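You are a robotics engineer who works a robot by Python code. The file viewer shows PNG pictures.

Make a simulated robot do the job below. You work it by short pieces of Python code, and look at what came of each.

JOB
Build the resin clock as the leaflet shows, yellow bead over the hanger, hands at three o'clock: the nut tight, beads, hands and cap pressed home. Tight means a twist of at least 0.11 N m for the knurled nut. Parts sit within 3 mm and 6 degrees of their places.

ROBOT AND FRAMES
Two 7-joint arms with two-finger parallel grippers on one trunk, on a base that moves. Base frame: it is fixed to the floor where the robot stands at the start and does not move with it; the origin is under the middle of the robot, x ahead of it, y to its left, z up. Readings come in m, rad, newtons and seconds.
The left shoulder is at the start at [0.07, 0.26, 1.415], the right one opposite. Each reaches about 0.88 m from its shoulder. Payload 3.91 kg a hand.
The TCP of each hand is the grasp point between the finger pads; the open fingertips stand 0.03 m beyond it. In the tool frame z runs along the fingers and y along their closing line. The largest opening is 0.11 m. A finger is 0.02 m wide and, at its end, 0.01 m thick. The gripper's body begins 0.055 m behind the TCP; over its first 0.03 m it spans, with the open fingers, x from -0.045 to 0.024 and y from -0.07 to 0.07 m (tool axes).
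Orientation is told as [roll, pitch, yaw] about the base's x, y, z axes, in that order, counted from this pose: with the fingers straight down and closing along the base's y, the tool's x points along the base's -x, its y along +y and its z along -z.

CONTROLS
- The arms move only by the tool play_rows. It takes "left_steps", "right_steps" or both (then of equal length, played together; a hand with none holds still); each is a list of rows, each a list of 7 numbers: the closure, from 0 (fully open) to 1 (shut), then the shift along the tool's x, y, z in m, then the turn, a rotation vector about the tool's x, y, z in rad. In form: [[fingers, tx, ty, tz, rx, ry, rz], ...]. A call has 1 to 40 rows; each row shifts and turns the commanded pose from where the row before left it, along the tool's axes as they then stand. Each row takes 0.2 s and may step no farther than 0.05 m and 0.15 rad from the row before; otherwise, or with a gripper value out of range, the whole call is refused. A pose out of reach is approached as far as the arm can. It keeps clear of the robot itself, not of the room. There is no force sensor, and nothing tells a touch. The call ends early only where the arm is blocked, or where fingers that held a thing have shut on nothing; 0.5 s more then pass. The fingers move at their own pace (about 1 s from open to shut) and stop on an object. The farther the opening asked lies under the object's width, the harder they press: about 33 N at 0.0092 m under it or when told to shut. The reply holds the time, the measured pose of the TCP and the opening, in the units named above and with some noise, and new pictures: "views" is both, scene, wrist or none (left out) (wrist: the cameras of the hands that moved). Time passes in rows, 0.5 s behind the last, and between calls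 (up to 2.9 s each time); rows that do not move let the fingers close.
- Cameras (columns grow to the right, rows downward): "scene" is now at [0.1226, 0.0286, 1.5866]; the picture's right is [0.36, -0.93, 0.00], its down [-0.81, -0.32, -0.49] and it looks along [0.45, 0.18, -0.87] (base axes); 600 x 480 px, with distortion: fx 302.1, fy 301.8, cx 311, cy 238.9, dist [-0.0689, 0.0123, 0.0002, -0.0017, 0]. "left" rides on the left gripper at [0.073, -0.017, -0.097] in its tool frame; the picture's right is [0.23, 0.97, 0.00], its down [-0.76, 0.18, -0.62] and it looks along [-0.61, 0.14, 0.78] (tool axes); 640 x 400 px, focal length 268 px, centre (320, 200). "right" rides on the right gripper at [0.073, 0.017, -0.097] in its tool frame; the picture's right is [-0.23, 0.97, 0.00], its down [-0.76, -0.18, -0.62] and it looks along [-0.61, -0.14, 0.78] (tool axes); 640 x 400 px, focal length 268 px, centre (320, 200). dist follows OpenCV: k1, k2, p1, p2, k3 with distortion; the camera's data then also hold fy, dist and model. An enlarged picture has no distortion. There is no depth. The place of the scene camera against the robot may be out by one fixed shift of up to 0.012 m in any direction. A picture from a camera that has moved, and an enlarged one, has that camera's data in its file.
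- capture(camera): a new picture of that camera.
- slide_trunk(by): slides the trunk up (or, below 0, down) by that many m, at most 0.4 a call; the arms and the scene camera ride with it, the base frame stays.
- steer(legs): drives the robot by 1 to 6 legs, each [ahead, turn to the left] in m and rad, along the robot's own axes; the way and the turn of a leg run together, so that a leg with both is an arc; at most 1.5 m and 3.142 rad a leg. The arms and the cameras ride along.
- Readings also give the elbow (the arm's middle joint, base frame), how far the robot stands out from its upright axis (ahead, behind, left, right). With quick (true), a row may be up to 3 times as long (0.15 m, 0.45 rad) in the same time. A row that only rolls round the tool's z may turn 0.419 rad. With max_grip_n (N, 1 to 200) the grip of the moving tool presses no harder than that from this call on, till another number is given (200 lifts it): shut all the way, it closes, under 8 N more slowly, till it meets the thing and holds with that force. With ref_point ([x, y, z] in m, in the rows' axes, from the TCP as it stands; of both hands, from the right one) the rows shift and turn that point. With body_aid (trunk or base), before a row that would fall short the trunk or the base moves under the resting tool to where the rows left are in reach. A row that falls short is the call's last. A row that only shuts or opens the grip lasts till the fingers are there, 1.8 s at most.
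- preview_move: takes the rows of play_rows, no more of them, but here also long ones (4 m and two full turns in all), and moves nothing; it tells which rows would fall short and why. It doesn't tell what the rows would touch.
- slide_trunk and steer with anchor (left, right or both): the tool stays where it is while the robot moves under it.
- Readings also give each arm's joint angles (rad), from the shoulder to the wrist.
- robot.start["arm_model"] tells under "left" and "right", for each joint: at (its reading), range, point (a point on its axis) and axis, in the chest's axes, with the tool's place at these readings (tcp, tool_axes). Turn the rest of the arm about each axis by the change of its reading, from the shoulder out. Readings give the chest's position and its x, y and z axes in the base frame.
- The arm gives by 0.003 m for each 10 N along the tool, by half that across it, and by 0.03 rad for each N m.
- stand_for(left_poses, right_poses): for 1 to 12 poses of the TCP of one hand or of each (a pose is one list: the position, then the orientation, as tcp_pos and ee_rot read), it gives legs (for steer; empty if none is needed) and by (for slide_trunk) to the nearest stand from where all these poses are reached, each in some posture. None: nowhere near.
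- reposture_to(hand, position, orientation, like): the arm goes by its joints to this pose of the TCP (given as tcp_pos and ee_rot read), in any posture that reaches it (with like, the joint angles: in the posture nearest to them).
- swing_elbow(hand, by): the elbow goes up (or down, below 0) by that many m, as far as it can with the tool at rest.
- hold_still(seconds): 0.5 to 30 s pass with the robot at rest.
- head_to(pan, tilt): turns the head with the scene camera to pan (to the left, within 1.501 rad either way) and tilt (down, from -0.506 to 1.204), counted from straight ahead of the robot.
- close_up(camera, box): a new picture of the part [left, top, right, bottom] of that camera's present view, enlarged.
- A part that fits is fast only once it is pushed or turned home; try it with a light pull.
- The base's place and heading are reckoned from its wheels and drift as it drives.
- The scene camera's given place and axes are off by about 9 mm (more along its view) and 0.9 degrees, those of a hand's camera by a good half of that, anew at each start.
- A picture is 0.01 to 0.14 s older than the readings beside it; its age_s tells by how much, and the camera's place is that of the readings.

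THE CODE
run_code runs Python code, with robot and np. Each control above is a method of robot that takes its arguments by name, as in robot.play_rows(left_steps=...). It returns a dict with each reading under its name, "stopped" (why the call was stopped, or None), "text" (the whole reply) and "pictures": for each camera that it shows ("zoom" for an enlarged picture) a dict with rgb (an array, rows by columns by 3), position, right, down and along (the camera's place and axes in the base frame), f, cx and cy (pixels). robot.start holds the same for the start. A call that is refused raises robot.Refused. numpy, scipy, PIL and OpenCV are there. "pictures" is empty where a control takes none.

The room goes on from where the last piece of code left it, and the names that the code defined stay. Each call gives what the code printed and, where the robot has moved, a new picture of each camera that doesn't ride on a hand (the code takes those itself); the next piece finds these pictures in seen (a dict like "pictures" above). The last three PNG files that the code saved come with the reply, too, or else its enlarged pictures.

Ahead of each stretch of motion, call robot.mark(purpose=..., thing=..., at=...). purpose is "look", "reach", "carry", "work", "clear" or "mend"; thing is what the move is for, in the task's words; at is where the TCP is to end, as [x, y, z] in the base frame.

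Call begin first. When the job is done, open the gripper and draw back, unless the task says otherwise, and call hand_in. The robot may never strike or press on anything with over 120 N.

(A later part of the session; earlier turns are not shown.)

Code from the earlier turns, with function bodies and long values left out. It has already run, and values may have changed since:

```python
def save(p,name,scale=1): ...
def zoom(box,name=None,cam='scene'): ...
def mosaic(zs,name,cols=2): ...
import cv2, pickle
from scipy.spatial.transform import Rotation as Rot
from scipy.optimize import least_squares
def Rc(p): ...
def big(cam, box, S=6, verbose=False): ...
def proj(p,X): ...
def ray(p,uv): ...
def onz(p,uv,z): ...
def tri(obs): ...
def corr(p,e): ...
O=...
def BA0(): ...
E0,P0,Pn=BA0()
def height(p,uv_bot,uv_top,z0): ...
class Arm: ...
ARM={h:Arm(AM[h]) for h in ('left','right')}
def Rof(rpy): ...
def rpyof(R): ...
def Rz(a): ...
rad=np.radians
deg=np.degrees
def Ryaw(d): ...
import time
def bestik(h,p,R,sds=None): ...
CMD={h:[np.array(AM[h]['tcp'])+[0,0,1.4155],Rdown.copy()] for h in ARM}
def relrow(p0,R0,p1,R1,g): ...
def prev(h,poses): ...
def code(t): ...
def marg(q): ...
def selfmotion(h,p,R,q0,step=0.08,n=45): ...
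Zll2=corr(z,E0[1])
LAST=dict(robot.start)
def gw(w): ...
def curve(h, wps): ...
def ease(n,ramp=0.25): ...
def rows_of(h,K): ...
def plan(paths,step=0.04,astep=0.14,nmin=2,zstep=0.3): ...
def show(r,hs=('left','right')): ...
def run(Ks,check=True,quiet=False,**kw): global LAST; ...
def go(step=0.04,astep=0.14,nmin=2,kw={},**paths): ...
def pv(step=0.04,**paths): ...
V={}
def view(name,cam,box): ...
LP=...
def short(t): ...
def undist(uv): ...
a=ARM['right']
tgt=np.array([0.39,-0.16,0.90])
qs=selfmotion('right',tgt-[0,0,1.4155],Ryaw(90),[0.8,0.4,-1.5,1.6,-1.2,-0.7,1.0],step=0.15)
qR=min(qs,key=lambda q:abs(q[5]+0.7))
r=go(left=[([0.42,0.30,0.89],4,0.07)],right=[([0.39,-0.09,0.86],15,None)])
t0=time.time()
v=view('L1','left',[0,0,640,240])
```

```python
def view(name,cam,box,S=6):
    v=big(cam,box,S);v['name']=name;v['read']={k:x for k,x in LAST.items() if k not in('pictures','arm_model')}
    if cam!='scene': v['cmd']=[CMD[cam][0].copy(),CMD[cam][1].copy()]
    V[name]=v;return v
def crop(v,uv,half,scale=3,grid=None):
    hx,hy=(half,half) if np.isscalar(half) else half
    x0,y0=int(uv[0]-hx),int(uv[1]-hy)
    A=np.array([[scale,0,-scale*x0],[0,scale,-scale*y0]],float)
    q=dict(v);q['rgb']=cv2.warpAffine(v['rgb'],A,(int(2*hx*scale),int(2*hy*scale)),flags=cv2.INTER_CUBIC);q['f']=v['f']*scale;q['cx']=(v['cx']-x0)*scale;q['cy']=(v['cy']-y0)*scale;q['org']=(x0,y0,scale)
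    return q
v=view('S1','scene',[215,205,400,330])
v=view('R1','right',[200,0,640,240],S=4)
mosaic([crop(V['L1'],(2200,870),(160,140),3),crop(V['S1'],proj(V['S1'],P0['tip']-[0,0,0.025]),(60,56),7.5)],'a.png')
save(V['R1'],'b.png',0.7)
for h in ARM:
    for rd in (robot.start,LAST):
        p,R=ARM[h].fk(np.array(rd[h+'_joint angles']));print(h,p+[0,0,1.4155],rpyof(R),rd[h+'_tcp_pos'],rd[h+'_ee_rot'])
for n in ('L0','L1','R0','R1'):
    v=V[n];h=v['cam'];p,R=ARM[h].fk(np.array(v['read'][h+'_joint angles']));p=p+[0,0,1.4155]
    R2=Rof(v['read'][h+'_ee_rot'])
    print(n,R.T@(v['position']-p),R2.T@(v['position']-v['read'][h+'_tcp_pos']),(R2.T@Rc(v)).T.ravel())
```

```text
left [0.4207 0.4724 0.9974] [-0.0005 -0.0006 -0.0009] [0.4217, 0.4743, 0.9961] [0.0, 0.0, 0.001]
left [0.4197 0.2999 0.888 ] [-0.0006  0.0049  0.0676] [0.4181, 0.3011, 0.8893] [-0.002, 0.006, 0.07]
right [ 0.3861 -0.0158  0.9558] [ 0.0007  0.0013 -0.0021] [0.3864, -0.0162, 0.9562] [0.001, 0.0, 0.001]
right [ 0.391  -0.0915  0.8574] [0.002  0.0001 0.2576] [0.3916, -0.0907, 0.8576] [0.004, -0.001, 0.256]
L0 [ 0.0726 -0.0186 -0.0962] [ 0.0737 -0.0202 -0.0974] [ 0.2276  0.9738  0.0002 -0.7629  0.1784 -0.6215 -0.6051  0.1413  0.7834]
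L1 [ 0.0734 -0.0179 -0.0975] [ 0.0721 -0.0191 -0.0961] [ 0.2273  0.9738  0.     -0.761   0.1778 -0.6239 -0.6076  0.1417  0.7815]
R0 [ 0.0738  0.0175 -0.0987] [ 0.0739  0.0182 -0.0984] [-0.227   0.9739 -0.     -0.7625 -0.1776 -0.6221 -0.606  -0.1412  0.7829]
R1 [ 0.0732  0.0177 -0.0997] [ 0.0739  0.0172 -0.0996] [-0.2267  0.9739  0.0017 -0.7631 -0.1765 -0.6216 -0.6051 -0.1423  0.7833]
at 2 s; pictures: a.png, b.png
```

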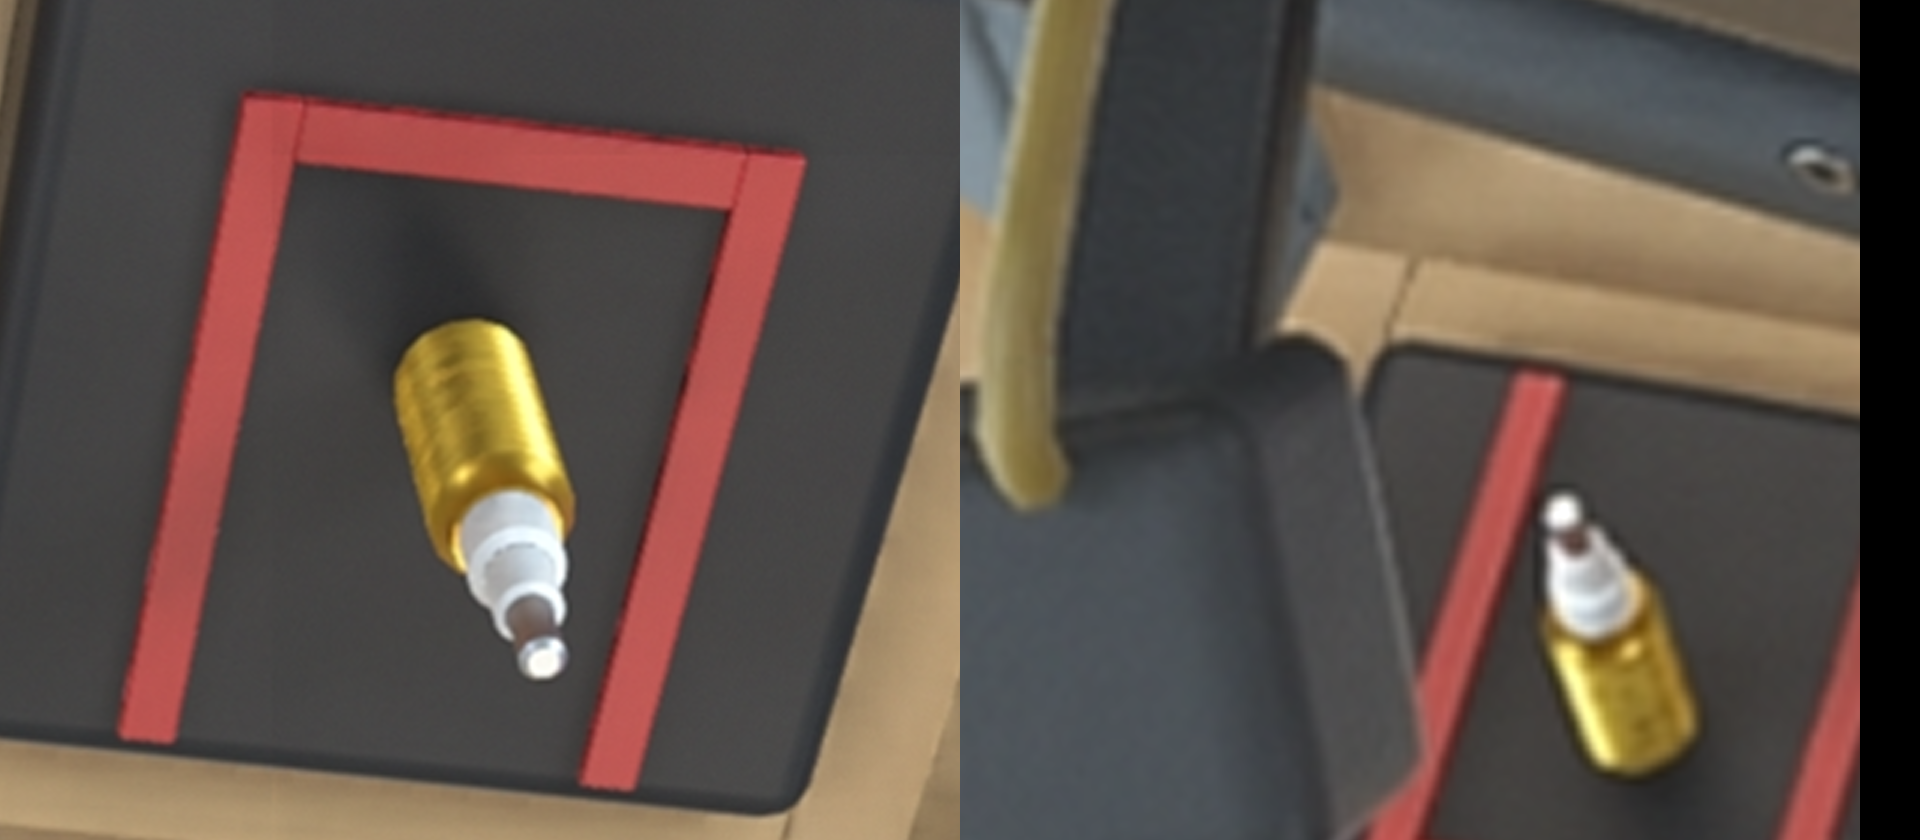

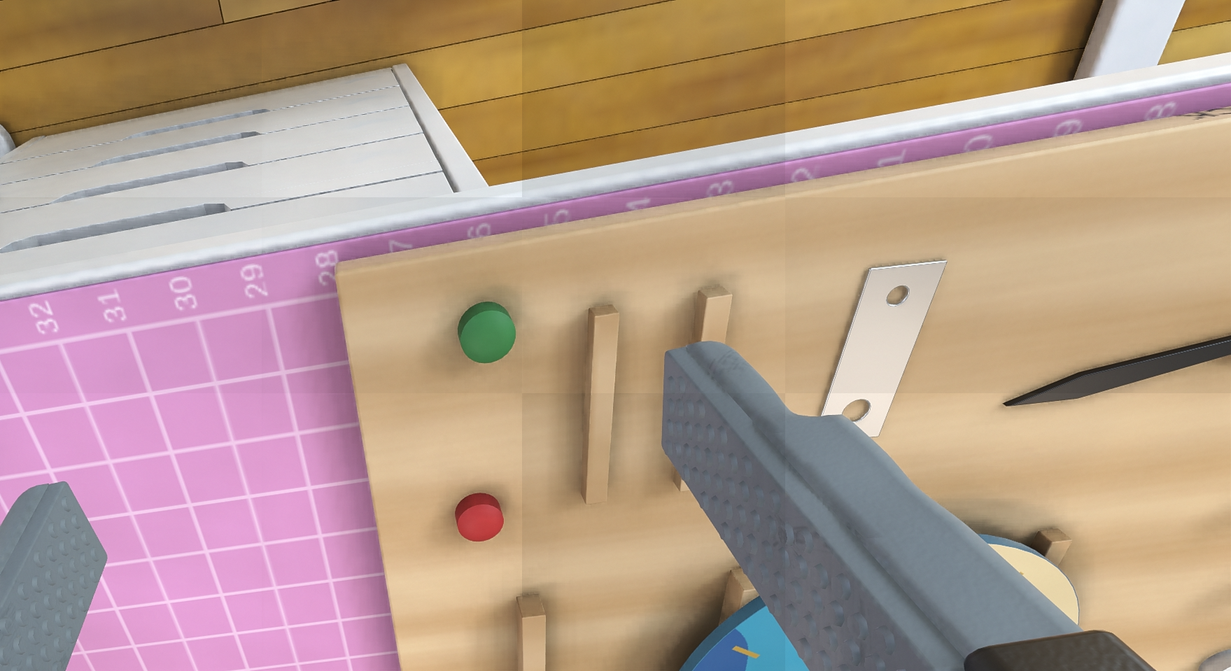

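```python
from scipy.ndimage import map_coordinates, gaussian_filter, gaussian_filter1d
def orthn(M):
    u,s,vt=np.linalg.svd(M);return u@vt
MN={'left':(np.array([0.0733,-0.0172,-0.0974]),orthn(np.array([[0.2272,0.9738,0],[-0.7624,0.1779,-0.6222],[-0.606,0.1414,0.7828]]).T)),
    'right':(np.array([0.0733,0.0172,-0.0974]),orthn(np.array([[-0.2272,0.9738,0],[-0.7624,-0.1779,-0.6222],[-0.606,-0.1414,0.7828]]).T)),
    'scene':(np.zeros(3),np.eye(3))}
MT={k:[v[0].copy(),v[1].copy()] for k,v in MN.items()}
ex=lambda w:cv2.Rodrigues(np.array(w,float))[0]
lg=lambda R:Rot.from_matrix(R).as_rotvec()
def sk(v): return np.array([[0,-v[2],v[1]],[v[2],0,-v[0]],[-v[1],v[0],0]])
for k,e in zip(('scene','left','right'),E0): MT[k]=[MN[k][0]+MN[k][1]@e[:3],MN[k][1]@ex(e[3:])]
ST=[[np.zeros(3),np.eye(3)]];STAND=0;CH0=[np.zeros(2)]
def toolmeas(rd,h,v=None,stand=None):
    C=orthn(np.array(rd['chest axes']).T);cp=np.array(rd['chest position'],float);cp[:2]=CH0[STAND if stand is None else stand]
    p,R=ARM[h].fk(np.array(rd[h+'_joint angles']));p=cp+C@p;R=orthn(C@R)
    ps=[p,np.array(rd[h+'_tcp_pos'])];w=[4,1];Rs=[R,Rof(rd[h+'_ee_rot'])]
    if v is not None:
        R3=orthn(v['nomR'])@MN[h][1].T;Rs.append(R3);ps.append(v['nomp']-R3@MN[h][0]);w.append(1.3)
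    return np.average(ps,0,w),orthn(sum(Rs))
def setpose(v,c,R): v['position']=c;v['right'],v['down'],v['along']=R.T
def initview(v):
    v['nomp']=v['position'].copy();v['nomR']=Rc(v);v['stand']=STAND;v['mount']=v['cam']
    v['T']=(v['nomp'],orthn(v['nomR'])) if v['cam']=='scene' else toolmeas(v['read'],v['cam'],v)
    v['obs']={};setpose(v,*predpose(v))
def predpose(v):
    ts,Rs=ST[v['stand']];tm,Rm=MT[v['mount']];p,R=v['T'];return Rs@(p+R@tm)+ts,Rs@R@Rm
def toolof(v):
    tm,Rm=MT[v['mount']];R=Rc(v)@Rm.T;return v['position']-R@tm,R
for v in V.values(): initview(v)
_view=view
def view(name,cam,box,S=6):
    v=_view(name,cam,box,S);initview(v);return v
P={k:x.copy() for k,x in P0.items()};PPRI={};LINKS=[]
for n,o in O.items():
    for c,uv in o.items(): V[c+'0']['obs'][n]=(np.array(uv,float),2.0)
def BA(it=5,verbose=True,cov=False):
    vs=[v for v in V.values() if v['obs']];pn=sorted({n for v in vs for n in v['obs']});ms=list(MT)
    iv={v['name']:6*i for i,v in enumerate(vs)};o=6*len(vs);im={m:o+6*i for i,m in enumerate(ms)};o+=6*len(ms)
    ist=[o+6*i for i in range(len(ST))];o+=6*len(ST);ip={n:o+3*i for i,n in enumerate(pn)};N=o+3*len(pn);I=np.eye(3);Z=np.zeros((3,3))
    for n in pn: PPRI.setdefault(n,(P[n].copy(),np.array([0.05,0.05,0.02])))
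    for k in range(it):
        H=np.zeros((N,N));g=np.zeros(N);errs=[];perr=[]
        def add(r,blocks,sig):
            idx=np.concatenate([np.arange(i,i+J.shape[1]) for i,J in blocks]);J=np.hstack([J for i,J in blocks])/np.reshape(sig,(-1,1));r=r/sig
            H[np.ix_(idx,idx)]+=J.T@J;g[idx]+=J.T@r
        for v in vs:
            R=Rc(v);c=v['position'];cp,Rp=predpose(v);ts,Rs=ST[v['stand']];Rt=Rs@v['T'][1]
            r=np.r_[c-cp,lg(R@Rp.T)];v['perr']=r;perr.append(r)
            add(r,[(iv[v['name']],np.eye(6)),(ist[v['stand']],np.block([[-I,sk(cp-ts)],[Z,-I]])),(im[v['mount']],np.block([[-Rt,Z],[Z,-Rt]]))],np.array([0.001]*3+[0.002]*3 if v['cam']=='scene' else [0.0005]*3+[0.001]*3)*v.get('loose',1))
            for n,(uv,s) in v['obs'].items():
                d=P[n]-c;pc=R.T@d;r=v['f']*pc[:2]/pc[2]+[v['cx'],v['cy']]-uv
                D=v['f']/pc[2]*np.array([[1,0,-pc[0]/pc[2]],[0,1,-pc[1]/pc[2]]])@R.T
                e=np.linalg.norm(r)/s;errs.append((e,v['name'],n))
                add(r,[(iv[v['name']],np.c_[-D,D@sk(d)]),(ip[n],D)],np.full(2,s*np.sqrt(1+(e/2.0)**2 if k>1 else max(1,e/3))))
        for m in ms:
            add(np.r_[MT[m][0]-MN[m][0],lg(MT[m][1]@MN[m][1].T)],[(im[m],np.eye(6))],np.array([0.003]*3+[0.006]*3 if m in ARM else [0.008]*3+[0.01]*3))
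        for i,(ts,Rs) in enumerate(ST):
            add(np.r_[ts,lg(Rs)],[(ist[i],np.eye(6))],np.full(6,1e-6) if i==0 else np.array([0.02,0.02,0.0003,0.0005,0.0005,0.03]))
        for n in pn: add(P[n]-PPRI[n][0],[(ip[n],I)],PPRI[n][1])
        for a_,b_,d_,s_ in LINKS:
            if a_ in ip and b_ in ip: add(P[a_]-P[b_]-d_,[(ip[a_],I),(ip[b_],-I)],np.array(s_,float))
        for h_,fn in MPRI: 
            r0=fn(MT[h_][0],MT[h_][1]);J=np.array([(fn(MT[h_][0]+d[:3],ex(d[3:])@MT[h_][1])-r0)/1e-6 for d in np.eye(6)*1e-6]).T;add(r0,[(im[h_],J)],np.ones(len(r0)))
        dx=-np.linalg.solve(H,g)
        for v in vs: i=iv[v['name']];setpose(v,v['position']+dx[i:i+3],ex(dx[i+3:i+6])@Rc(v))
        for m in ms: i=im[m];MT[m]=[MT[m][0]+dx[i:i+3],ex(dx[i+3:i+6])@MT[m][1]]
        for s_,i in zip(ST,ist): s_[0]=s_[0]+dx[i:i+3];s_[1]=ex(dx[i+3:i+6])@s_[1]
        for n in pn: P[n]=P[n]+dx[ip[n]:ip[n]+3]
    if verbose:
        errs.sort(reverse=True);print('BA',len(vs),'views',len(errs),'obs med',round(np.median([e[0] for e in errs]),2),'worst',[(round(float(e),1),a_,b_) for e,a_,b_ in errs[:5]],'pose rms',np.round(1000*np.std(perr,0),2))
    if cov:
        sd=np.sqrt(np.diag(np.linalg.inv(H)))
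        for m in ms: print(m,np.round(1000*np.r_[MT[m][0]-MN[m][0],lg(MT[m][1]@MN[m][1].T)],2),'+-',np.round(1000*sd[im[m]:im[m]+6],2))
MPRI=[]
def sample(v,X):
    uv=np.atleast_2d(proj(v,X.reshape(-1,3))).astype(np.float32);n=len(uv);m=int(np.ceil(n/1000))*1000
    U=np.zeros((m,2),np.float32);U[:n]=uv;U=U.reshape(-1,1000,2)
    x0,y0=np.maximum(0,np.floor(uv.min(0)-4)).astype(int);x1,y1=np.maximum(0,np.ceil(uv.max(0)+5)).astype(int);sub=v['rgb'][y0:y1,x0:x1].astype(np.float32)
    if sub.size==0: return np.zeros(X.shape,np.float32)
    return cv2.remap(sub,U[...,0]-np.float32(x0),U[...,1]-np.float32(y0),cv2.INTER_CUBIC).reshape(-1,3)[:n].reshape(X.shape)
def ortho(v,C,half,res=1e-4,Rp=None):
    n=int(round(half/res));g=np.arange(-n,n+1)*res;Rp=np.eye(3) if Rp is None else Rp
    X=C-g[:,None,None]*Rp[:,0]-g[None,:,None]*Rp[:,1]
    return sample(v,X)
def u8(a): return np.clip(a,0,255).astype(np.uint8)
def sil(v,C,r,h,hole,Rp,th):
    # silhouette points of a cylinder (C at mid height)
    nr=np.outer(np.cos(th),Rp[:,0])+np.outer(np.sin(th),Rp[:,1]);f=np.sum(nr*(v['position']-C-r*nr),1)>0
    return C+r*nr+np.outer(np.where(f!=hole,-h/2,h/2),Rp[:,2]),nr
def fitcirc(v,C,r,h=0,hole=False,search=0.002,Rp=None,arc=None,win=0.0005,fixr=False,col=None):
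    Rp=np.eye(3) if Rp is None else Rp;C=np.array(C,float);th=np.linspace(0,2*np.pi,90,endpoint=False)
    if arc is not None: th=np.concatenate([rad(np.arange(a_,b_,3.0)) for a_,b_ in arc])
    px=np.linalg.norm(C-v['position'])/v['f'];res=max(px*0.6,4e-5)
    def mag(G): return np.linalg.norm(G,axis=-1) if col is None else np.maximum(0,G@np.array(col,float))
    if search>0:
        rs=max(res,1e-4);im=ortho(v,C,r+h+search+0.002,rs,Rp);n=im.shape[0]//2;im=gaussian_filter(im,(1.5,1.5,0));gx=-np.gradient(im,axis=0);gy=-np.gradient(im,axis=1)
        X,nr=sil(v,C,r,h,hole,Rp,th);d=X-v['position'];X=v['position']+d*(((C-v['position'])@Rp[:,2])/(d@Rp[:,2]))[:,None];L=(X-C)@Rp;m=int(search/rs);acc=0
        for l,t in zip(L,th):
            i,j=int(round(n-l[0]/rs)),int(round(n-l[1]/rs));sl=np.s_[i-m:i+m+1,j-m:j+m+1];acc=acc+np.sqrt(mag(gx[sl]*np.cos(t)+gy[sl]*np.sin(t)))
        i,j=np.unravel_index(np.argmax(acc),acc.shape);C=C-(i-m)*rs*Rp[:,0]-(j-m)*rs*Rp[:,1]
    for k in range(3):
        w=max(win,2.5*px)*(1 if k==0 else 0.7);s=np.arange(-w-3*res,w+3.5*res,res);X,nr=sil(v,C,r,h,hole,Rp,th)
        pr=sample(v,X[:,None]+s[None,:,None]*nr[:,None]);G=mag(gaussian_filter1d(pr,1.2,axis=1,order=1));j=3+G[:,3:-3].argmax(1);ii=np.arange(len(th))
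        a_,b_,c_=G[ii,j-1],G[ii,j],G[ii,j+1];d=s[j]+res*np.clip(0.5*(a_-c_)/(a_-2*b_+c_-1e-9),-1,1)
        A=np.c_[np.cos(th),np.sin(th),np.ones(len(th))*(0 if fixr else 1)];w0=np.minimum(1,b_/(np.median(b_)+1e-6))*(pr.max(2).min(1)>0.5);wt=w0.copy()
        for _ in range(8):
            x=np.linalg.lstsq(A*wt[:,None],d*wt,rcond=None)[0];e=d-A@x;wt=w0/np.sqrt(1+(e/max(0.6*px,5e-5))**2)
        C=C+x[0]*Rp[:,0]+x[1]*Rp[:,1];r=r+x[2]
    return dict(C=C,r=r,inl=np.mean((np.abs(e)<max(px,1.2e-4))&(w0>0.2)),g=np.median(b_),pts=X+d[:,None]*nr,px=px,uv=proj(v,C))
def drawfit(v,fs,size=300,label='',half=None):
    fs=fs if isinstance(fs,list) else [fs];uv=np.vstack([proj(v,f['pts']) for f in fs]);c=(uv.min(0)+uv.max(0))/2;half=half or int((uv.max(0)-uv.min(0)).max()*0.7+4)
    q=crop(v,c,half,size/2/half);im=q['rgb'].copy()
    for f in fs:
        for u in proj(q,f['pts']): cv2.circle(im,(int(round(u[0])),int(round(u[1]))),1,(255,0,255),-1)
    cv2.putText(im,label,(3,14),0,0.5,(255,0,0),1);return im
BA(cov=True)
ims=[]
for vn,n,r_,h_,hole in (('L1','hg_big',0.0048,0.001,True),('R0','hg_small',0.0033,0.001,True),('L1','rubber',0.0115,0.002,False),('L1','rubber',0.0043,0.002,True),('L1','brass',0.0102,0.001,False),('L1','brass',0.0043,0.001,True),('L1','min_hole',0.007,0.004,False),('L1','min_hole',0.002,0.0,True),('L1','post_n',0.008,0,False),('L1','post_r',0.008,0,False),('L1','dial_hole',0.0045,0,True),('L1','white',0.009,0.008,False)):
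    f=fitcirc(V[vn],P[n],r_,h_,hole,search=0.004);print(vn,n,f['C'],round(f['r']*2000,2),round(f['inl'],2),round(f['g'],1));ims.append(drawfit(V[vn],f,label=n))
mosaic(ims,'a.png',4)
```

```text
BA 3 views 97 obs med 0.21 worst [(1.5, 'S0', 'drailL_n'), (1.1, 'S0', 'post_fl'), (1.1, 'S0', 'post_r'), (1.0, 'S0', 'drailR_n'), (1.0, 'S0', 'post_fr')] pose rms [0.05 0.05 0.08 0.23 0.14 0.17]
left [ 1.89 -1.67 -0.17  2.75  4.39 -1.96] +- [2.3  2.59 2.26 4.5  4.82 4.06]
right [-1.27  0.84  1.17 -0.08 -4.75  6.58] +- [2.27 2.51 2.1  4.71 4.61 3.98]
scene [ -3.71  -9.95  -5.66   8.7  -10.16  -1.04] +- [5.43 5.24 4.67 5.69 5.81 4.34]
L1 hg_big [0.4402 0.0984 0.7074] 9.63 0.82 34.3
R0 hg_small [0.3997 0.0941 0.7095] 6.53 0.9 33.8
L1 rubber [0.6261 0.321  0.7093] 23.95 0.74 45.0
L1 rubber [0.6261 0.321  0.7093] 8.91 0.9 36.8
L1 brass [0.5894 0.4318 0.7098] 21.21 0.91 24.7
L1 brass [0.5894 0.4318 0.7098] 8.63 1.0 16.6
L1 min_hole [0.4088 0.225  0.7122] 13.96 0.58 19.8
L1 min_hole [0.4093 0.2246 0.7122] 4.05 0.89 8.1
L1 post_n [0.3849 0.3465 0.7281] 15.74 0.72 15.2
L1 post_r [0.465  0.2922 0.728 ] 15.71 0.82 14.2
L1 dial_hole [0.5758 0.1544 0.7249] 8.89 1.0 52.0
L1 white [0.5659 0.3342 0.7161] 17.87 1.0 14.8
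at 2 s; pictures: a.png
```

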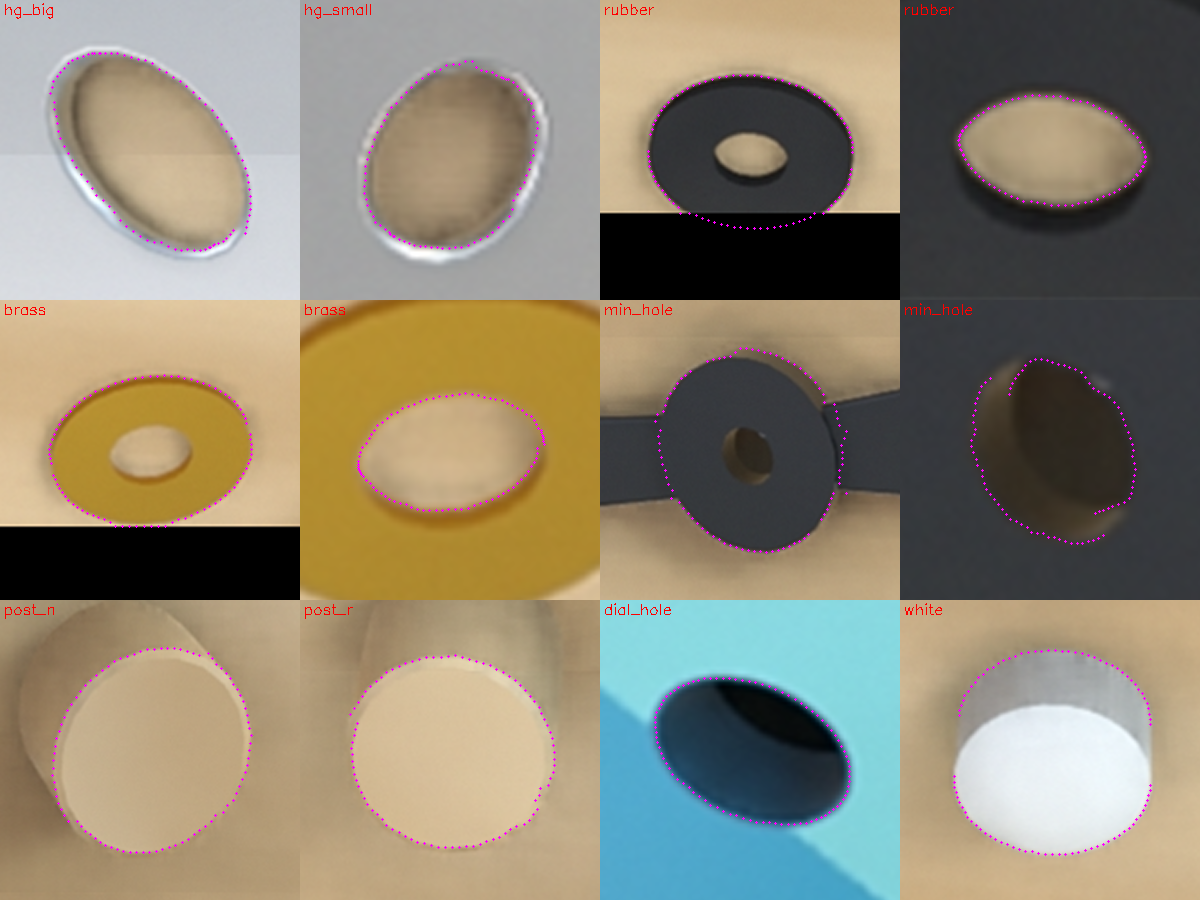

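```python
def planeR(names):
    X=np.array([P[n] for n in names]);n=np.linalg.svd(X-X.mean(0))[2][-1];n*=np.sign(n[2]);return ex(np.cross([0,0,1],n))
TK=['t1','t2','t4','t5','t7','t8','t10','t11']
RD=planeR(TK);print('dial tilt',deg(lg(RD)))
P.update(cap=np.array([0.334,0.342,0.713]),hour_hole=np.array([0.355,0.234,0.7125]),nut=np.array([0.673,-0.001,0.716]),red=np.array([0.488,-0.031,0.713]))
P['min_hub']=P['min_hole']-[0,0,0.002];P['hour_hub']=P['hour_hole']-[0,0,0.002]
CIRC={'hg_big':(0.0048,0.001,True),'hg_small':(0.0033,0.001,True),'rubber':(0.012,0.002,False),'brass':(0.0106,0.001,False),'min_hub':(0.007,0.004,False),'hour_hub':(0.007,0.004,False),
 'dial_hole':(0.00445,0,True),'white':(0.009,0.008,False),'yellow':(0.009,0.008,False),'green':(0.009,0.008,False),'red':(0.009,0.008,False),'cap':(0.0065,0.008,False)}
for n in ('post_l','post_fl','post_fr','post_r','post_n'): CIRC[n]=(0.0079,0,False)
for n in ('white','yellow','green'): P[n]=P[n]-[0,0,0.003]
TM={}
def mktm(n,vn,half,Rp=None,uv=None):
    v=V[vn]
    if uv is not None: v['obs'][n]=(np.array(uv,float),1.0)
    C=onz(v,v['obs'][n][0],P[n][2]) if n in v['obs'] else P[n]
    TM[n]=(ortho(v,C,half,1e-4,Rp),half,Rp);v['obs'][n]=(proj(v,C),0.7)
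def matchtm(v,n,search,C=None):
    T,half,Rp=TM[n];C=P[n] if C is None else C;im=ortho(v,C,half+search,1e-4,Rp);Rq=np.eye(3) if Rp is None else Rp
    s=cv2.matchTemplate(gaussian_filter(im,(1.5,1.5,0)),gaussian_filter(T,(1.5,1.5,0)),cv2.TM_CCOEFF_NORMED);i,j=np.unravel_index(s.argmax(),s.shape);m=s.shape[0]//2
    if min(i,j)==0 or max(i,j)==s.shape[0]-1: return C,0
    pk=lambda a,b,c:0.5*(a-c)/(a-2*b+c-1e-12)
    return C-(i+pk(*s[i-1:i+2,j])-m)*1e-4*Rq[:,0]-(j+pk(*s[i,j-1:j+2])-m)*1e-4*Rq[:,1],s[i,j]
def inview(v,X,m=5):
    uv=proj(v,X);return (X-v['position'])@v['along']>0 and m<uv[0]<v['rgb'].shape[1]-m and m<uv[1]<v['rgb'].shape[0]-m and v['rgb'][int(uv[1]),int(uv[0])].max()>0
GONE=set();RADS={}
def observe(v,search=0.003,names=None,verbose=True):
    got=[]
    for n in list(CIRC)+list(TM):
        if n in GONE or (names and n not in names) or not inview(v,P[n]): continue
        px=np.linalg.norm(P[n]-v['position'])/v['f']
        if n in CIRC:
            r_,h_,hole=CIRC[n];f=fitcirc(v,P[n],r_,h_,hole,search=search)
            ok=f['inl']>(0.5 if 'hub' in n else 0.62) and abs(f['r']-r_)<0.00025+0.5*px and f['g']>3;C=f['C'];s=0.00015 if (h_>0.003 or 'post' in n) else 0.00008
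            if ok: RADS.setdefault(n,{})[v['name']]=round(f['r']*2000,2)
        else:
            C,sc=matchtm(v,n,search);ok=sc>0.85;s=0.00012 if n.startswith('red_') or n.startswith('hg') or n.startswith('bd') else 0.00006
        if ok: v['obs'][n]=(proj(v,C),np.hypot(0.35,s/px));got.append(n)
        else: v['obs'].pop(n,None)
    if verbose: print(v['name'],got)
for n in TK: mktm(n,'L0',0.008,RD)
for n in ('L1','R1','S1'): observe(V[n],0.004,names=['hg_big','hg_small','rubber','brass','dial_hole','post_n','post_r','post_l','post_fr','min_hub','green','red']+TK)
c=lambda u,v_:(2040+u/3,730+v_/3)
for n,uv in dict(red_nr=c(243,97),red_nl=c(806,157),red_fr=c(146,739),red_fl=c(607,788),tip=c(543,660)).items(): V['L1']['obs'][n]=(np.array(uv),1.0)
BA()
for n in ('red_nr','red_nl','red_fr','red_fl'): mktm(n,'L1',0.002)
mktm('bd_fl','L0',0.004);mktm('min_tip','L1',0.003)
for k in range(2):
    for v in V.values(): observe(v,0.003,verbose=k==1)
    BA(cov=k==1)
print(RADS)
for n in list(CIRC)+['tip','red_nr','red_nl','red_fr','red_fl','bd_fl','hg_c1','min_tip']: print(n,P[n])
q1=crop(V['L1'],(1540,980),(160,160),2);q2=crop(V['L1'],(2420,1140),(160,160),2);q3=crop(V['L0'],(1300,930),(160,160),2)
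mosaic([q1,q2,q3],'a.png',3)
```

```text
dial tilt [-2.4931 -0.6856  0.    ]
L1 ['hg_big', 'rubber', 'brass', 'min_hub', 'dial_hole', 'post_l', 'post_fr', 'post_r', 'post_n', 't4', 't5', 't10']
R1 ['hg_big', 'hg_small', 'green', 'red']
S1 ['hg_big', 'hg_small', 'rubber', 'min_hub', 'dial_hole', 'red', 'post_l', 'post_r', 'post_n', 't1', 't2', 't4', 't5', 't10', 't11']
BA 6 views 133 obs med 0.24 worst [(2.6, 'R0', 'green'), (1.4, 'S0', 'drailL_n'), (1.4, 'S0', 'post_r'), (1.3, 'S0', 'post_l'), (1.1, 'S0', 'post_fl')] pose rms [0.2  0.07 0.21 0.2  0.23 0.44]
BA 6 views 143 obs med 0.28 worst [(1.5, 'L1', 'min_tip'), (1.5, 'R1', 'min_tip'), (1.5, 'L0', 'red_fl'), (1.4, 'S1', 'post_l'), (1.4, 'L0', 'red_fr')] pose rms [0.28 0.1  0.09 0.29 0.22 0.22]
S0 ['hg_big', 'hg_small', 'rubber', 'brass', 'min_hub', 'hour_hub', 'dial_hole', 'white', 'yellow', 'green', 'cap', 'post_l', 'post_fl', 'post_fr', 'post_r', 'post_n', 't1', 't2', 't4', 't5', 't10', 'red_nr', 'red_nl', 'red_fr', 'red_fl', 'bd_fl', 'min_tip']
L0 ['brass', 'dial_hole', 'yellow', 'post_l', 'post_fl', 'post_fr', 'post_r', 't1', 't2', 't4', 't5', 't7', 't8', 't10', 't11', 'red_nr', 'red_nl', 'red_fr', 'red_fl', 'bd_fl', 'min_tip']
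R0 ['hg_big', 'hg_small', 'rubber', 'min_hub', 'white', 'green', 'red', 'post_fr', 'post_r', 't4', 't5', 't11', 'min_tip']
L1 ['hg_big', 'rubber', 'brass', 'min_hub', 'dial_hole', 'white', 'post_l', 'post_fr', 'post_r', 'post_n', 't4', 't5', 't10', 'red_nr', 'red_nl', 'red_fr', 'red_fl', 'min_tip']
S1 ['hg_big', 'hg_small', 'rubber', 'min_hub', 'hour_hub', 'dial_hole', 'white', 'red', 'cap', 'post_l', 'post_r', 'post_n', 't1', 't2', 't4', 't5', 't10', 't11', 'red_nr', 'red_nl', 'red_fr', 'red_fl', 'min_tip']
R1 ['hg_big', 'hg_small', 'green', 'red', 'min_tip']
BA 6 views 143 obs med 0.28 worst [(1.5, 'L1', 'min_tip'), (1.4, 'L0', 'red_fl'), (1.4, 'L1', 'red_fl'), (1.4, 'S1', 'post_l'), (1.4, 'L0', 'red_fr')] pose rms [0.27 0.11 0.09 0.32 0.21 0.19]
left [-0.51 -1.32 -0.85  4.17  8.57  1.34] +- [1.9  1.94 1.81 2.56 3.21 2.97]
right [-0.14 -0.21  1.5  -1.9  -5.79  9.89] +- [1.88 1.86 1.84 2.92 3.31 2.97]
scene [-3.59 -7.56 -6.78 10.58 -9.13  1.58] +- [2.98 3.02 2.87 3.46 3.36 3.04]
{'hg_big': {'L1': np.float64(9.58), 'R1': np.float64(10.01), 'S1': np.float64(9.41), 'S0': np.float64(9.21), 'R0': np.float64(9.42)}, 'rubber': {'L1': np.float64(23.85), 'S1': np.float64(23.93), 'S0': np.float64(23.88), 'R0': np.float64(23.96)}, 'brass': {'L1': np.float64(21.11), 'S0': np.float64(21.38), 'L0': np.float64(21.08)}, 'min_hub': {'L1': np.float64(14.05), 'S1': np.float64(14.06), 'S0': np.float64(14.06), 'R0': np.float64(14.15)}, 'dial_hole': {'L1': np.float64(8.87), 'S1': np.float64(8.59), 'S0': np.float64(8.56), 'L0': np.float64(8.77)}, 'post_l': {'L1': np.float64(15.69), 'S1': np.float64(15.34), 'S0': np.float64(15.65), 'L0': np.float64(15.65)}, 'post_fr': {'L1': np.float64(16.02), 'S0': np.float64(15.29), 'L0': np.float64(15.53), 'R0': np.float64(16.06)}, 'post_r': {'L1': np.float64(15.65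), 'S1': np.float64(15.63), 'S0': np.float64(15.69), 'L0': np.float64(15.71), 'R0': np.float64(16.01)}, 'post_n': {'L1': np.float64(15.62), 'S1': np.float64(15.86), 'S0': np.float64(15.86)}, 'hg_small': {'R1': np.float64(6.94), 'S1': np.float64(6.48), 'S0': np.float64(6.47), 'R0': np.float64(6.54)}, 'green': {'R1': np.float64(18.03), 'S0': np.float64(18.03), 'R0': np.float64(18.04)}, 'red': {'R1': np.float64(18.01), 'S1': np.float64(18.01), 'R0': np.float64(18.0)}, 'hour_hub': {'S0': np.float64(14.01), 'S1': np.float64(14.01)}, 'white': {'S0': np.float64(17.97), 'R0': np.float64(18.08), 'L1': np.float64(18.09), 'S1': np.float64(17.99)}, 'yellow': {'S0': np.float64(18.04), 'L0': np.float64(17.94)}, 'cap': {'S0': np.float64(12.99), 'S1': np.float64(12.96)}, 'post_fl': {'S0': np.float64(15.54), 'L0': np.float64(15.59)}}
hg_big [0.4412 0.0985 0.7085]
hg_small [0.3993 0.0933 0.7087]
rubber [0.6272 0.3196 0.709 ]
brass [0.5911 0.4302 0.7093]
min_hub [0.411  0.2241 0.7101]
hour_hub [0.3536 0.2331 0.7106]
dial_hole [0.5768 0.1537 0.7248]
white [0.5703 0.3337 0.7122]
yellow [0.585  0.4665 0.7129]
green [ 0.413  -0.0403  0.711 ]
red [ 0.4886 -0.0323  0.711 ]
cap [0.334  0.3414 0.7132]
post_l [0.4414 0.4254 0.729 ]
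post_fl [0.4925 0.4147 0.7289]
post_fr [0.5106 0.32   0.728 ]
post_r [0.4669 0.2915 0.7279]
post_n [0.3869 0.3457 0.7293]
tip [0.4544 0.3584 0.7599]
red_nr [0.4416 0.3397 0.7277]
red_nl [0.4355 0.3714 0.7277]
red_fr [0.4819 0.3492 0.7273]
red_fl [0.4767 0.3774 0.7276]
bd_fl [0.6104 0.5002 0.7082]
hg_c1 [0.4516 0.1117 0.7081]
min_tip [0.438  0.1505 0.7084]
at 2 s; pictures: a.png
```

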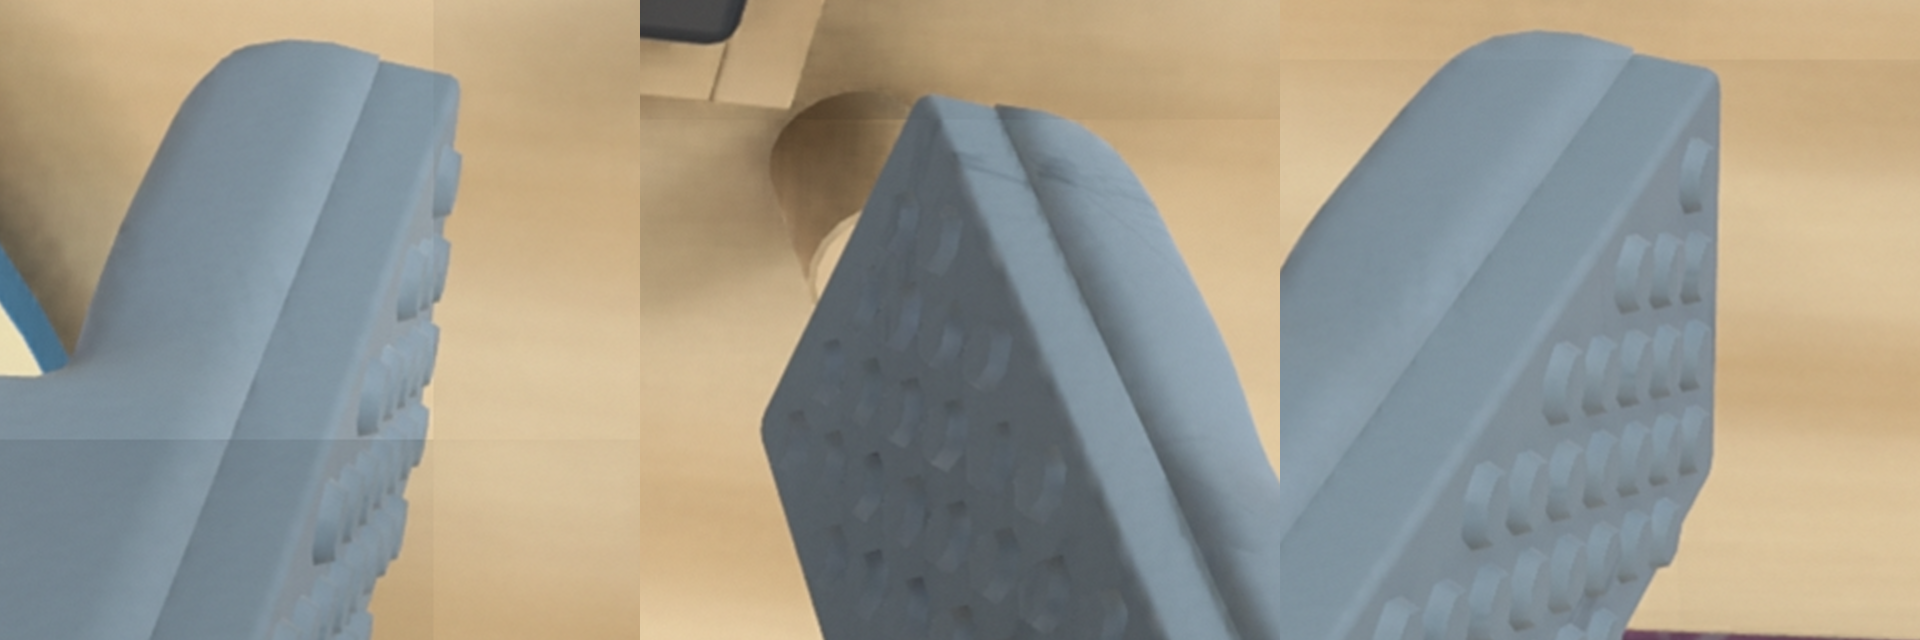

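```python
def nrm(v,uv): return np.array([(uv[0]-v['cx'])/v['f'],(uv[1]-v['cy'])/v['f'],1])
def tipxy(n,tm,Rm,z=0.03):
    d=Rm@n;return tm+d*(z-tm[2])/d[2]
FC={'left':[nrm(V['L1'],(1610.5,857.5)),nrm(V['L1'],(2402,1026)),nrm(V['L1'],(2319,1192.5)),nrm(V['L0'],(1360.5,805)),nrm(V['L0'],(1356,1005))]}
for n in FC['left']: print(1000*tipxy(n,*MT['left']))
hd=P['hg_small']-P['hg_big'];hyaw=deg(np.arctan2(-hd[1],-hd[0]));hc=(P['hg_small']+P['hg_big'])/2;print(hyaw,hc,np.linalg.norm(hd))
robot.mark(purpose='reach',thing='hanger',at=[hc[0],hc[1],0.738])
r=go(left=[([0.42,0.15,0.84],6,0.05),([hc[0],hc[1],0.775],hyaw,0.045)],right=[([0.39,-0.14,0.85],55,None),([0.39,-0.15,0.85],90,None)])
v=view('L2','left',[180,20,470,230]);save(v,'a.png',0.6)
v=view('L2w','left',[0,0,640,260],S=3);save(v,'b.png',0.6)
v=view('R2','right',[180,60,520,260]);save(v,'c.png',0.6)
```

```text
[  5.8464 -30.7731  30.    ]
[ 5.4946 42.879  30.    ]
[-14.6541  42.6901  30.    ]
[  5.881  -51.9722  30.    ]
[-14.3183 -52.0258  30.    ]
7.197331196392928 [0.4202 0.0959 0.7086] 0.04221308228199679
left cmd [0.4202 0.0959 0.775 ] err mm [-1.  -0.1 -0.7] mrad [0.9 1.1 1.4] w 0.0471 q [ 0.78  0.17 -1.56  1.09 -1.03 -0.61  2.44] H 1.4147
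right cmd [ 0.39 -0.15  0.85] err mm [-0.1 -0.1 -0.7] mrad [ 2.  -2.   2.2] w 0.1099 q [ 0.   -0.08 -0.11  1.66 -0.64 -1.69 -0.83] H 1.4147
at 5 s; pictures: scene, a.png, b.png, c.png
```

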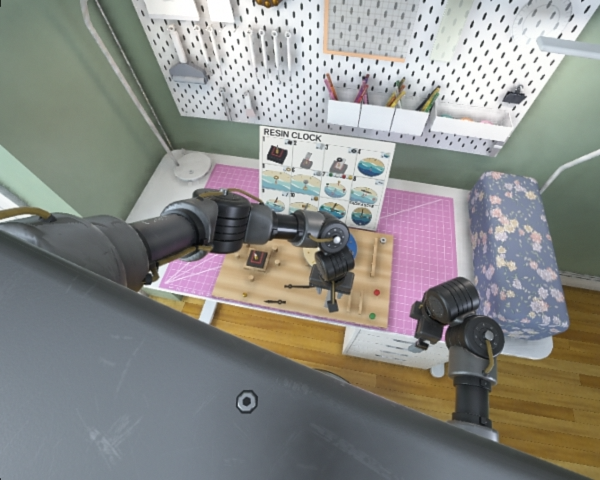

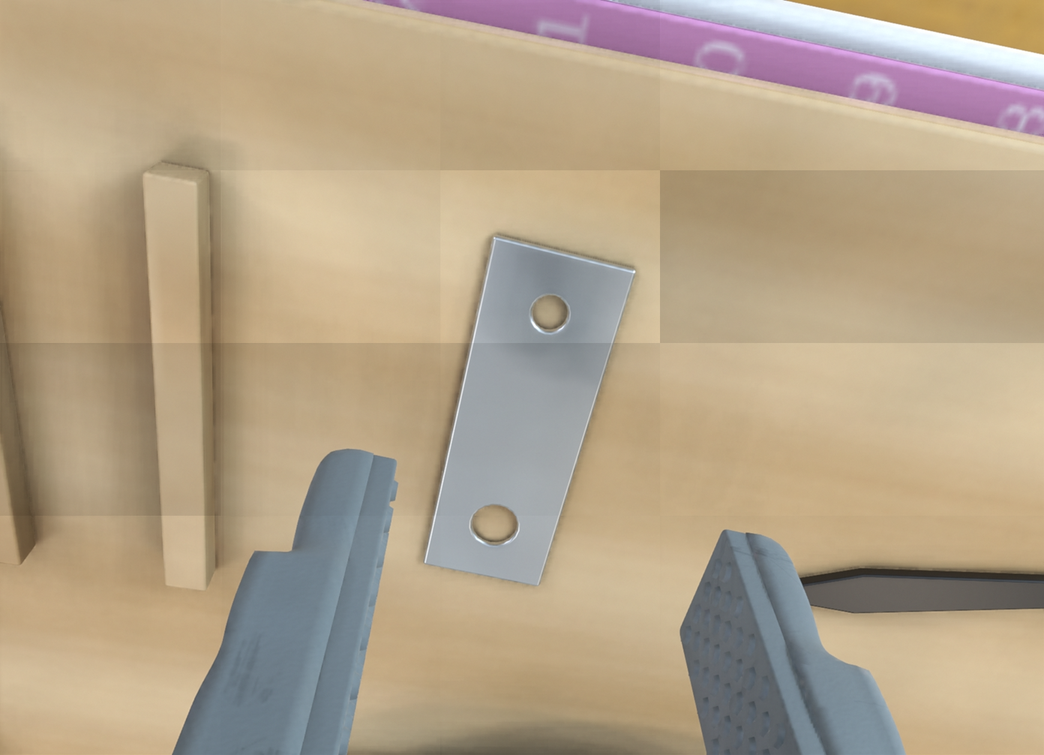

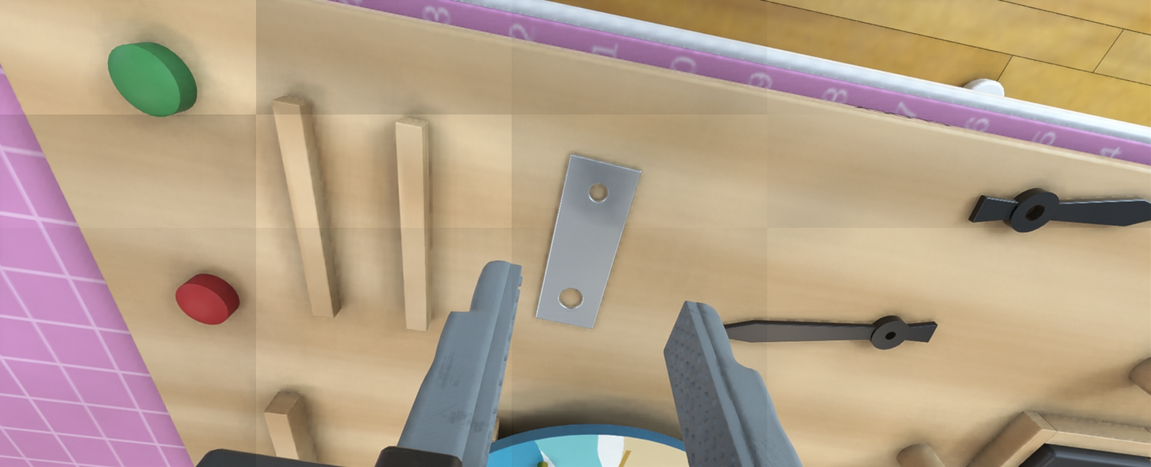

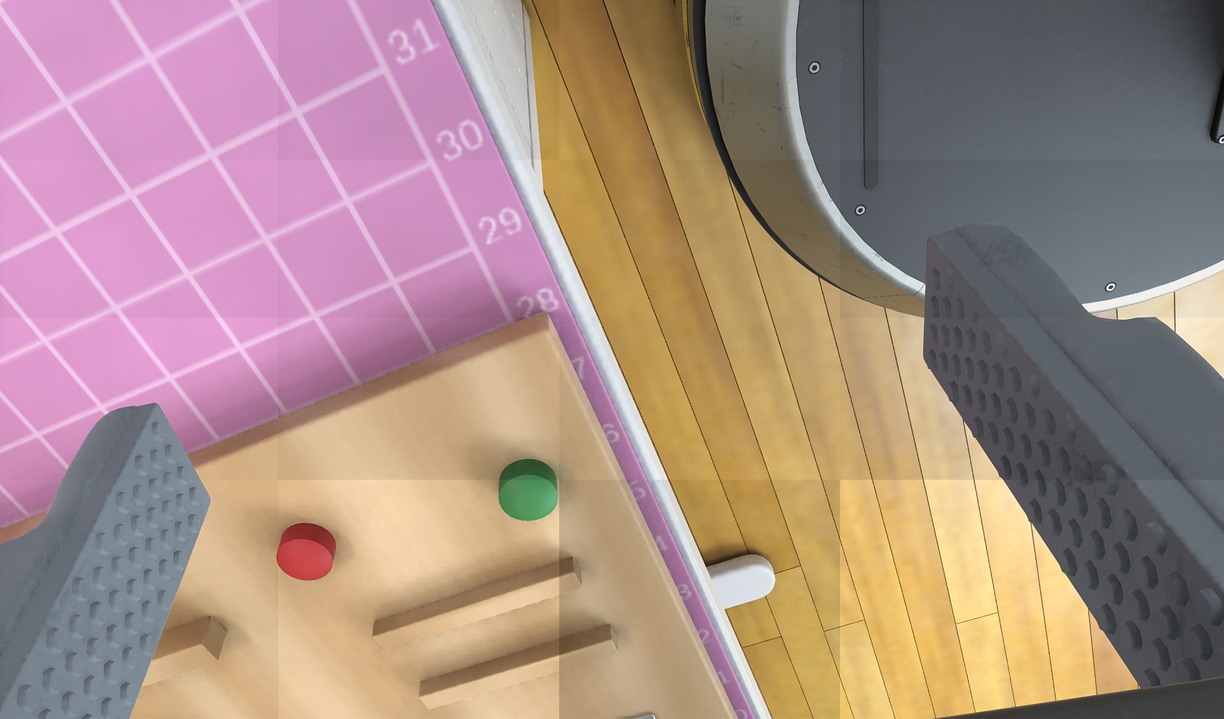

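```python
pts=[('L2',(662,765)),('L2',(1208,882)),('L2',(1133,1052)),('R2',(264,670)),('R2',(352,832)),('R2',(1545,395)),('R2',(1538,595))]
ims=[]
for vn,uv in pts:
    q=crop(V[vn],uv,25,6);im=q['rgb'].copy();cv2.drawMarker(im,(150,150),(255,0,0),0,10,1);ims.append(im)
q=crop(dict(Zll2,rgb=u8(Zll2['rgb'])),(220,85),50,3);ims.append(q['rgb'])
mosaic(ims,'a.png',4)
for n in ('L2','L2w','R2'): observe(V[n],0.007)
BA(cov=True)
print('foot end',onz(V['R2'],(775/0.6,578/0.6),0.03))
```

```text
L2 ['hg_big', 'hg_small']
L2w ['hg_big', 'hg_small', 'min_hub', 'hour_hub', 'green', 'red', 't10']
R2 ['green', 'red']
BA 9 views 154 obs med 0.29 worst [(32.0, 'L2w', 't10'), (1.6, 'L1', 'min_tip'), (1.5, 'L0', 'red_fl'), (1.5, 'S1', 'post_l'), (1.5, 'L0', 'red_fr')] pose rms [0.32 0.11 0.26 0.28 0.19 0.32]
left [ 1.91 -4.32  0.13  7.79  7.13 -0.39] +- [0.81 0.88 1.73 1.6  2.85 2.18]
right [ 1.23 -2.77  0.93  1.42 -7.27  7.47] +- [0.93 0.84 1.77 1.83 2.94 2.27]
scene [-3.29 -5.1  -6.94 10.92 -6.95 -2.25] +- [2.39 2.6  2.02 3.11 2.82 2.22]
foot end [0.2367 0.702  0.03  ]
at 5 s; pictures: a.png
```

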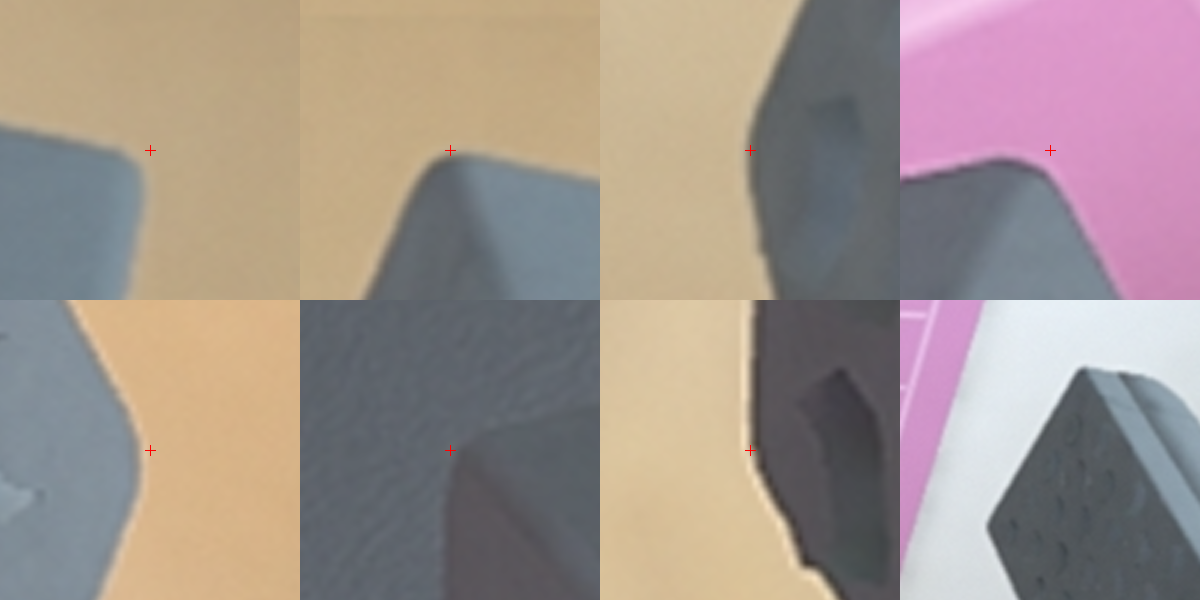

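```python
V['L2w']['obs'].pop('t10')
F=FC['left']
FO={'left':[(F[0],1,-1,0.0693),(F[1],1,1,0.0693),(F[2],-1,1,0.0693),(F[3],1,-1,0.11),(F[4],-1,-1,0.11),(nrm(Zll2,(231,56.7)),1,1,0.11),(nrm(Zll2,(198.3,110.3)),-1,1,0.11),
 (nrm(V['L2'],(662,766.2)),1,-1,0.0471),(nrm(V['L2'],(1206,881.7)),1,1,0.0471),(nrm(V['L2'],(1131.8,1051.2)),-1,1,0.0471)],
 'right':[(nrm(V['R2'],(261.3,670)),1,-1,0.11),(nrm(V['R2'],(352,833.3)),-1,-1,0.11),(nrm(V['R2'],(1544.7,393.3)),1,1,0.11),(nrm(V['R2'],(1538,597.5)),-1,1,0.11)]}
for h in FO:
    for n,sx,sy,w in FO[h]: x=1000*tipxy(n,*MT[h]);print(h,sx,sy,w,x,round(x[1]-sy*w*500,2))
def fres(h,tm,Rm,a_,d_): return np.concatenate([(tipxy(n,tm,Rm)[:2]-[sx*a_,sy*(w/2+d_)])/0.0002 for n,sx,sy,w in FO[h]])
s=least_squares(lambda x:np.r_[fres('left',MT['left'][0]+x[:3],ex(x[3:6])@MT['left'][1],x[6],x[7]),x[3:6]/0.003],np.r_[np.zeros(6),0.01,0.001],x_scale=0.001);print(s.x*1000,s.fun)
```

```text
left 1 -1 0.0693 [  8.4981 -34.0347  30.    ] 0.62
left 1 1 0.0693 [ 8.4153 39.0068 30.    ] 4.36
left -1 1 0.0693 [-11.5795  38.8685  30.    ] 4.22
left 1 -1 0.11 [  8.4557 -55.1142  30.    ] -0.11
left -1 -1 0.11 [-11.6424 -55.1397  30.    ] -0.14
left 1 1 0.11 [ 8.4828 60.1888 30.    ] 5.19
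left -1 1 0.11 [-11.5825  59.9664  30.    ] 4.97
left 1 -1 0.0471 [  8.4044 -22.6395  30.    ] 0.91
left 1 1 0.0471 [ 8.3745 27.5992 30.    ] 4.05
left -1 1 0.0471 [-11.5524  27.5197  30.    ] 3.97
right 1 -1 0.11 [  7.6725 -57.0398  30.    ] -2.04
right -1 -1 0.11 [-12.337  -57.0024  30.    ] -2.0
right 1 1 0.11 [ 7.6756 58.068  30.    ] 3.07
right -1 1 0.11 [-12.1799  58.1073  30.    ] 3.11
[-0.9205 -1.7262  4.2618 -0.3139 -0.4526 -0.2258  9.6843  0.6809] [ 0.2774  0.1987 -0.1011 -0.0064  0.0481 -0.6324  0.0662  0.0683 -0.2614 -0.045   0.2314  0.6672  0.0349 -0.3581 -0.1719 -0.2221 -0.302   0.3378  0.1784
 -0.0081 -0.1046 -0.1509 -0.0753]
at 5 s; pictures: none, as the robot has not moved
```

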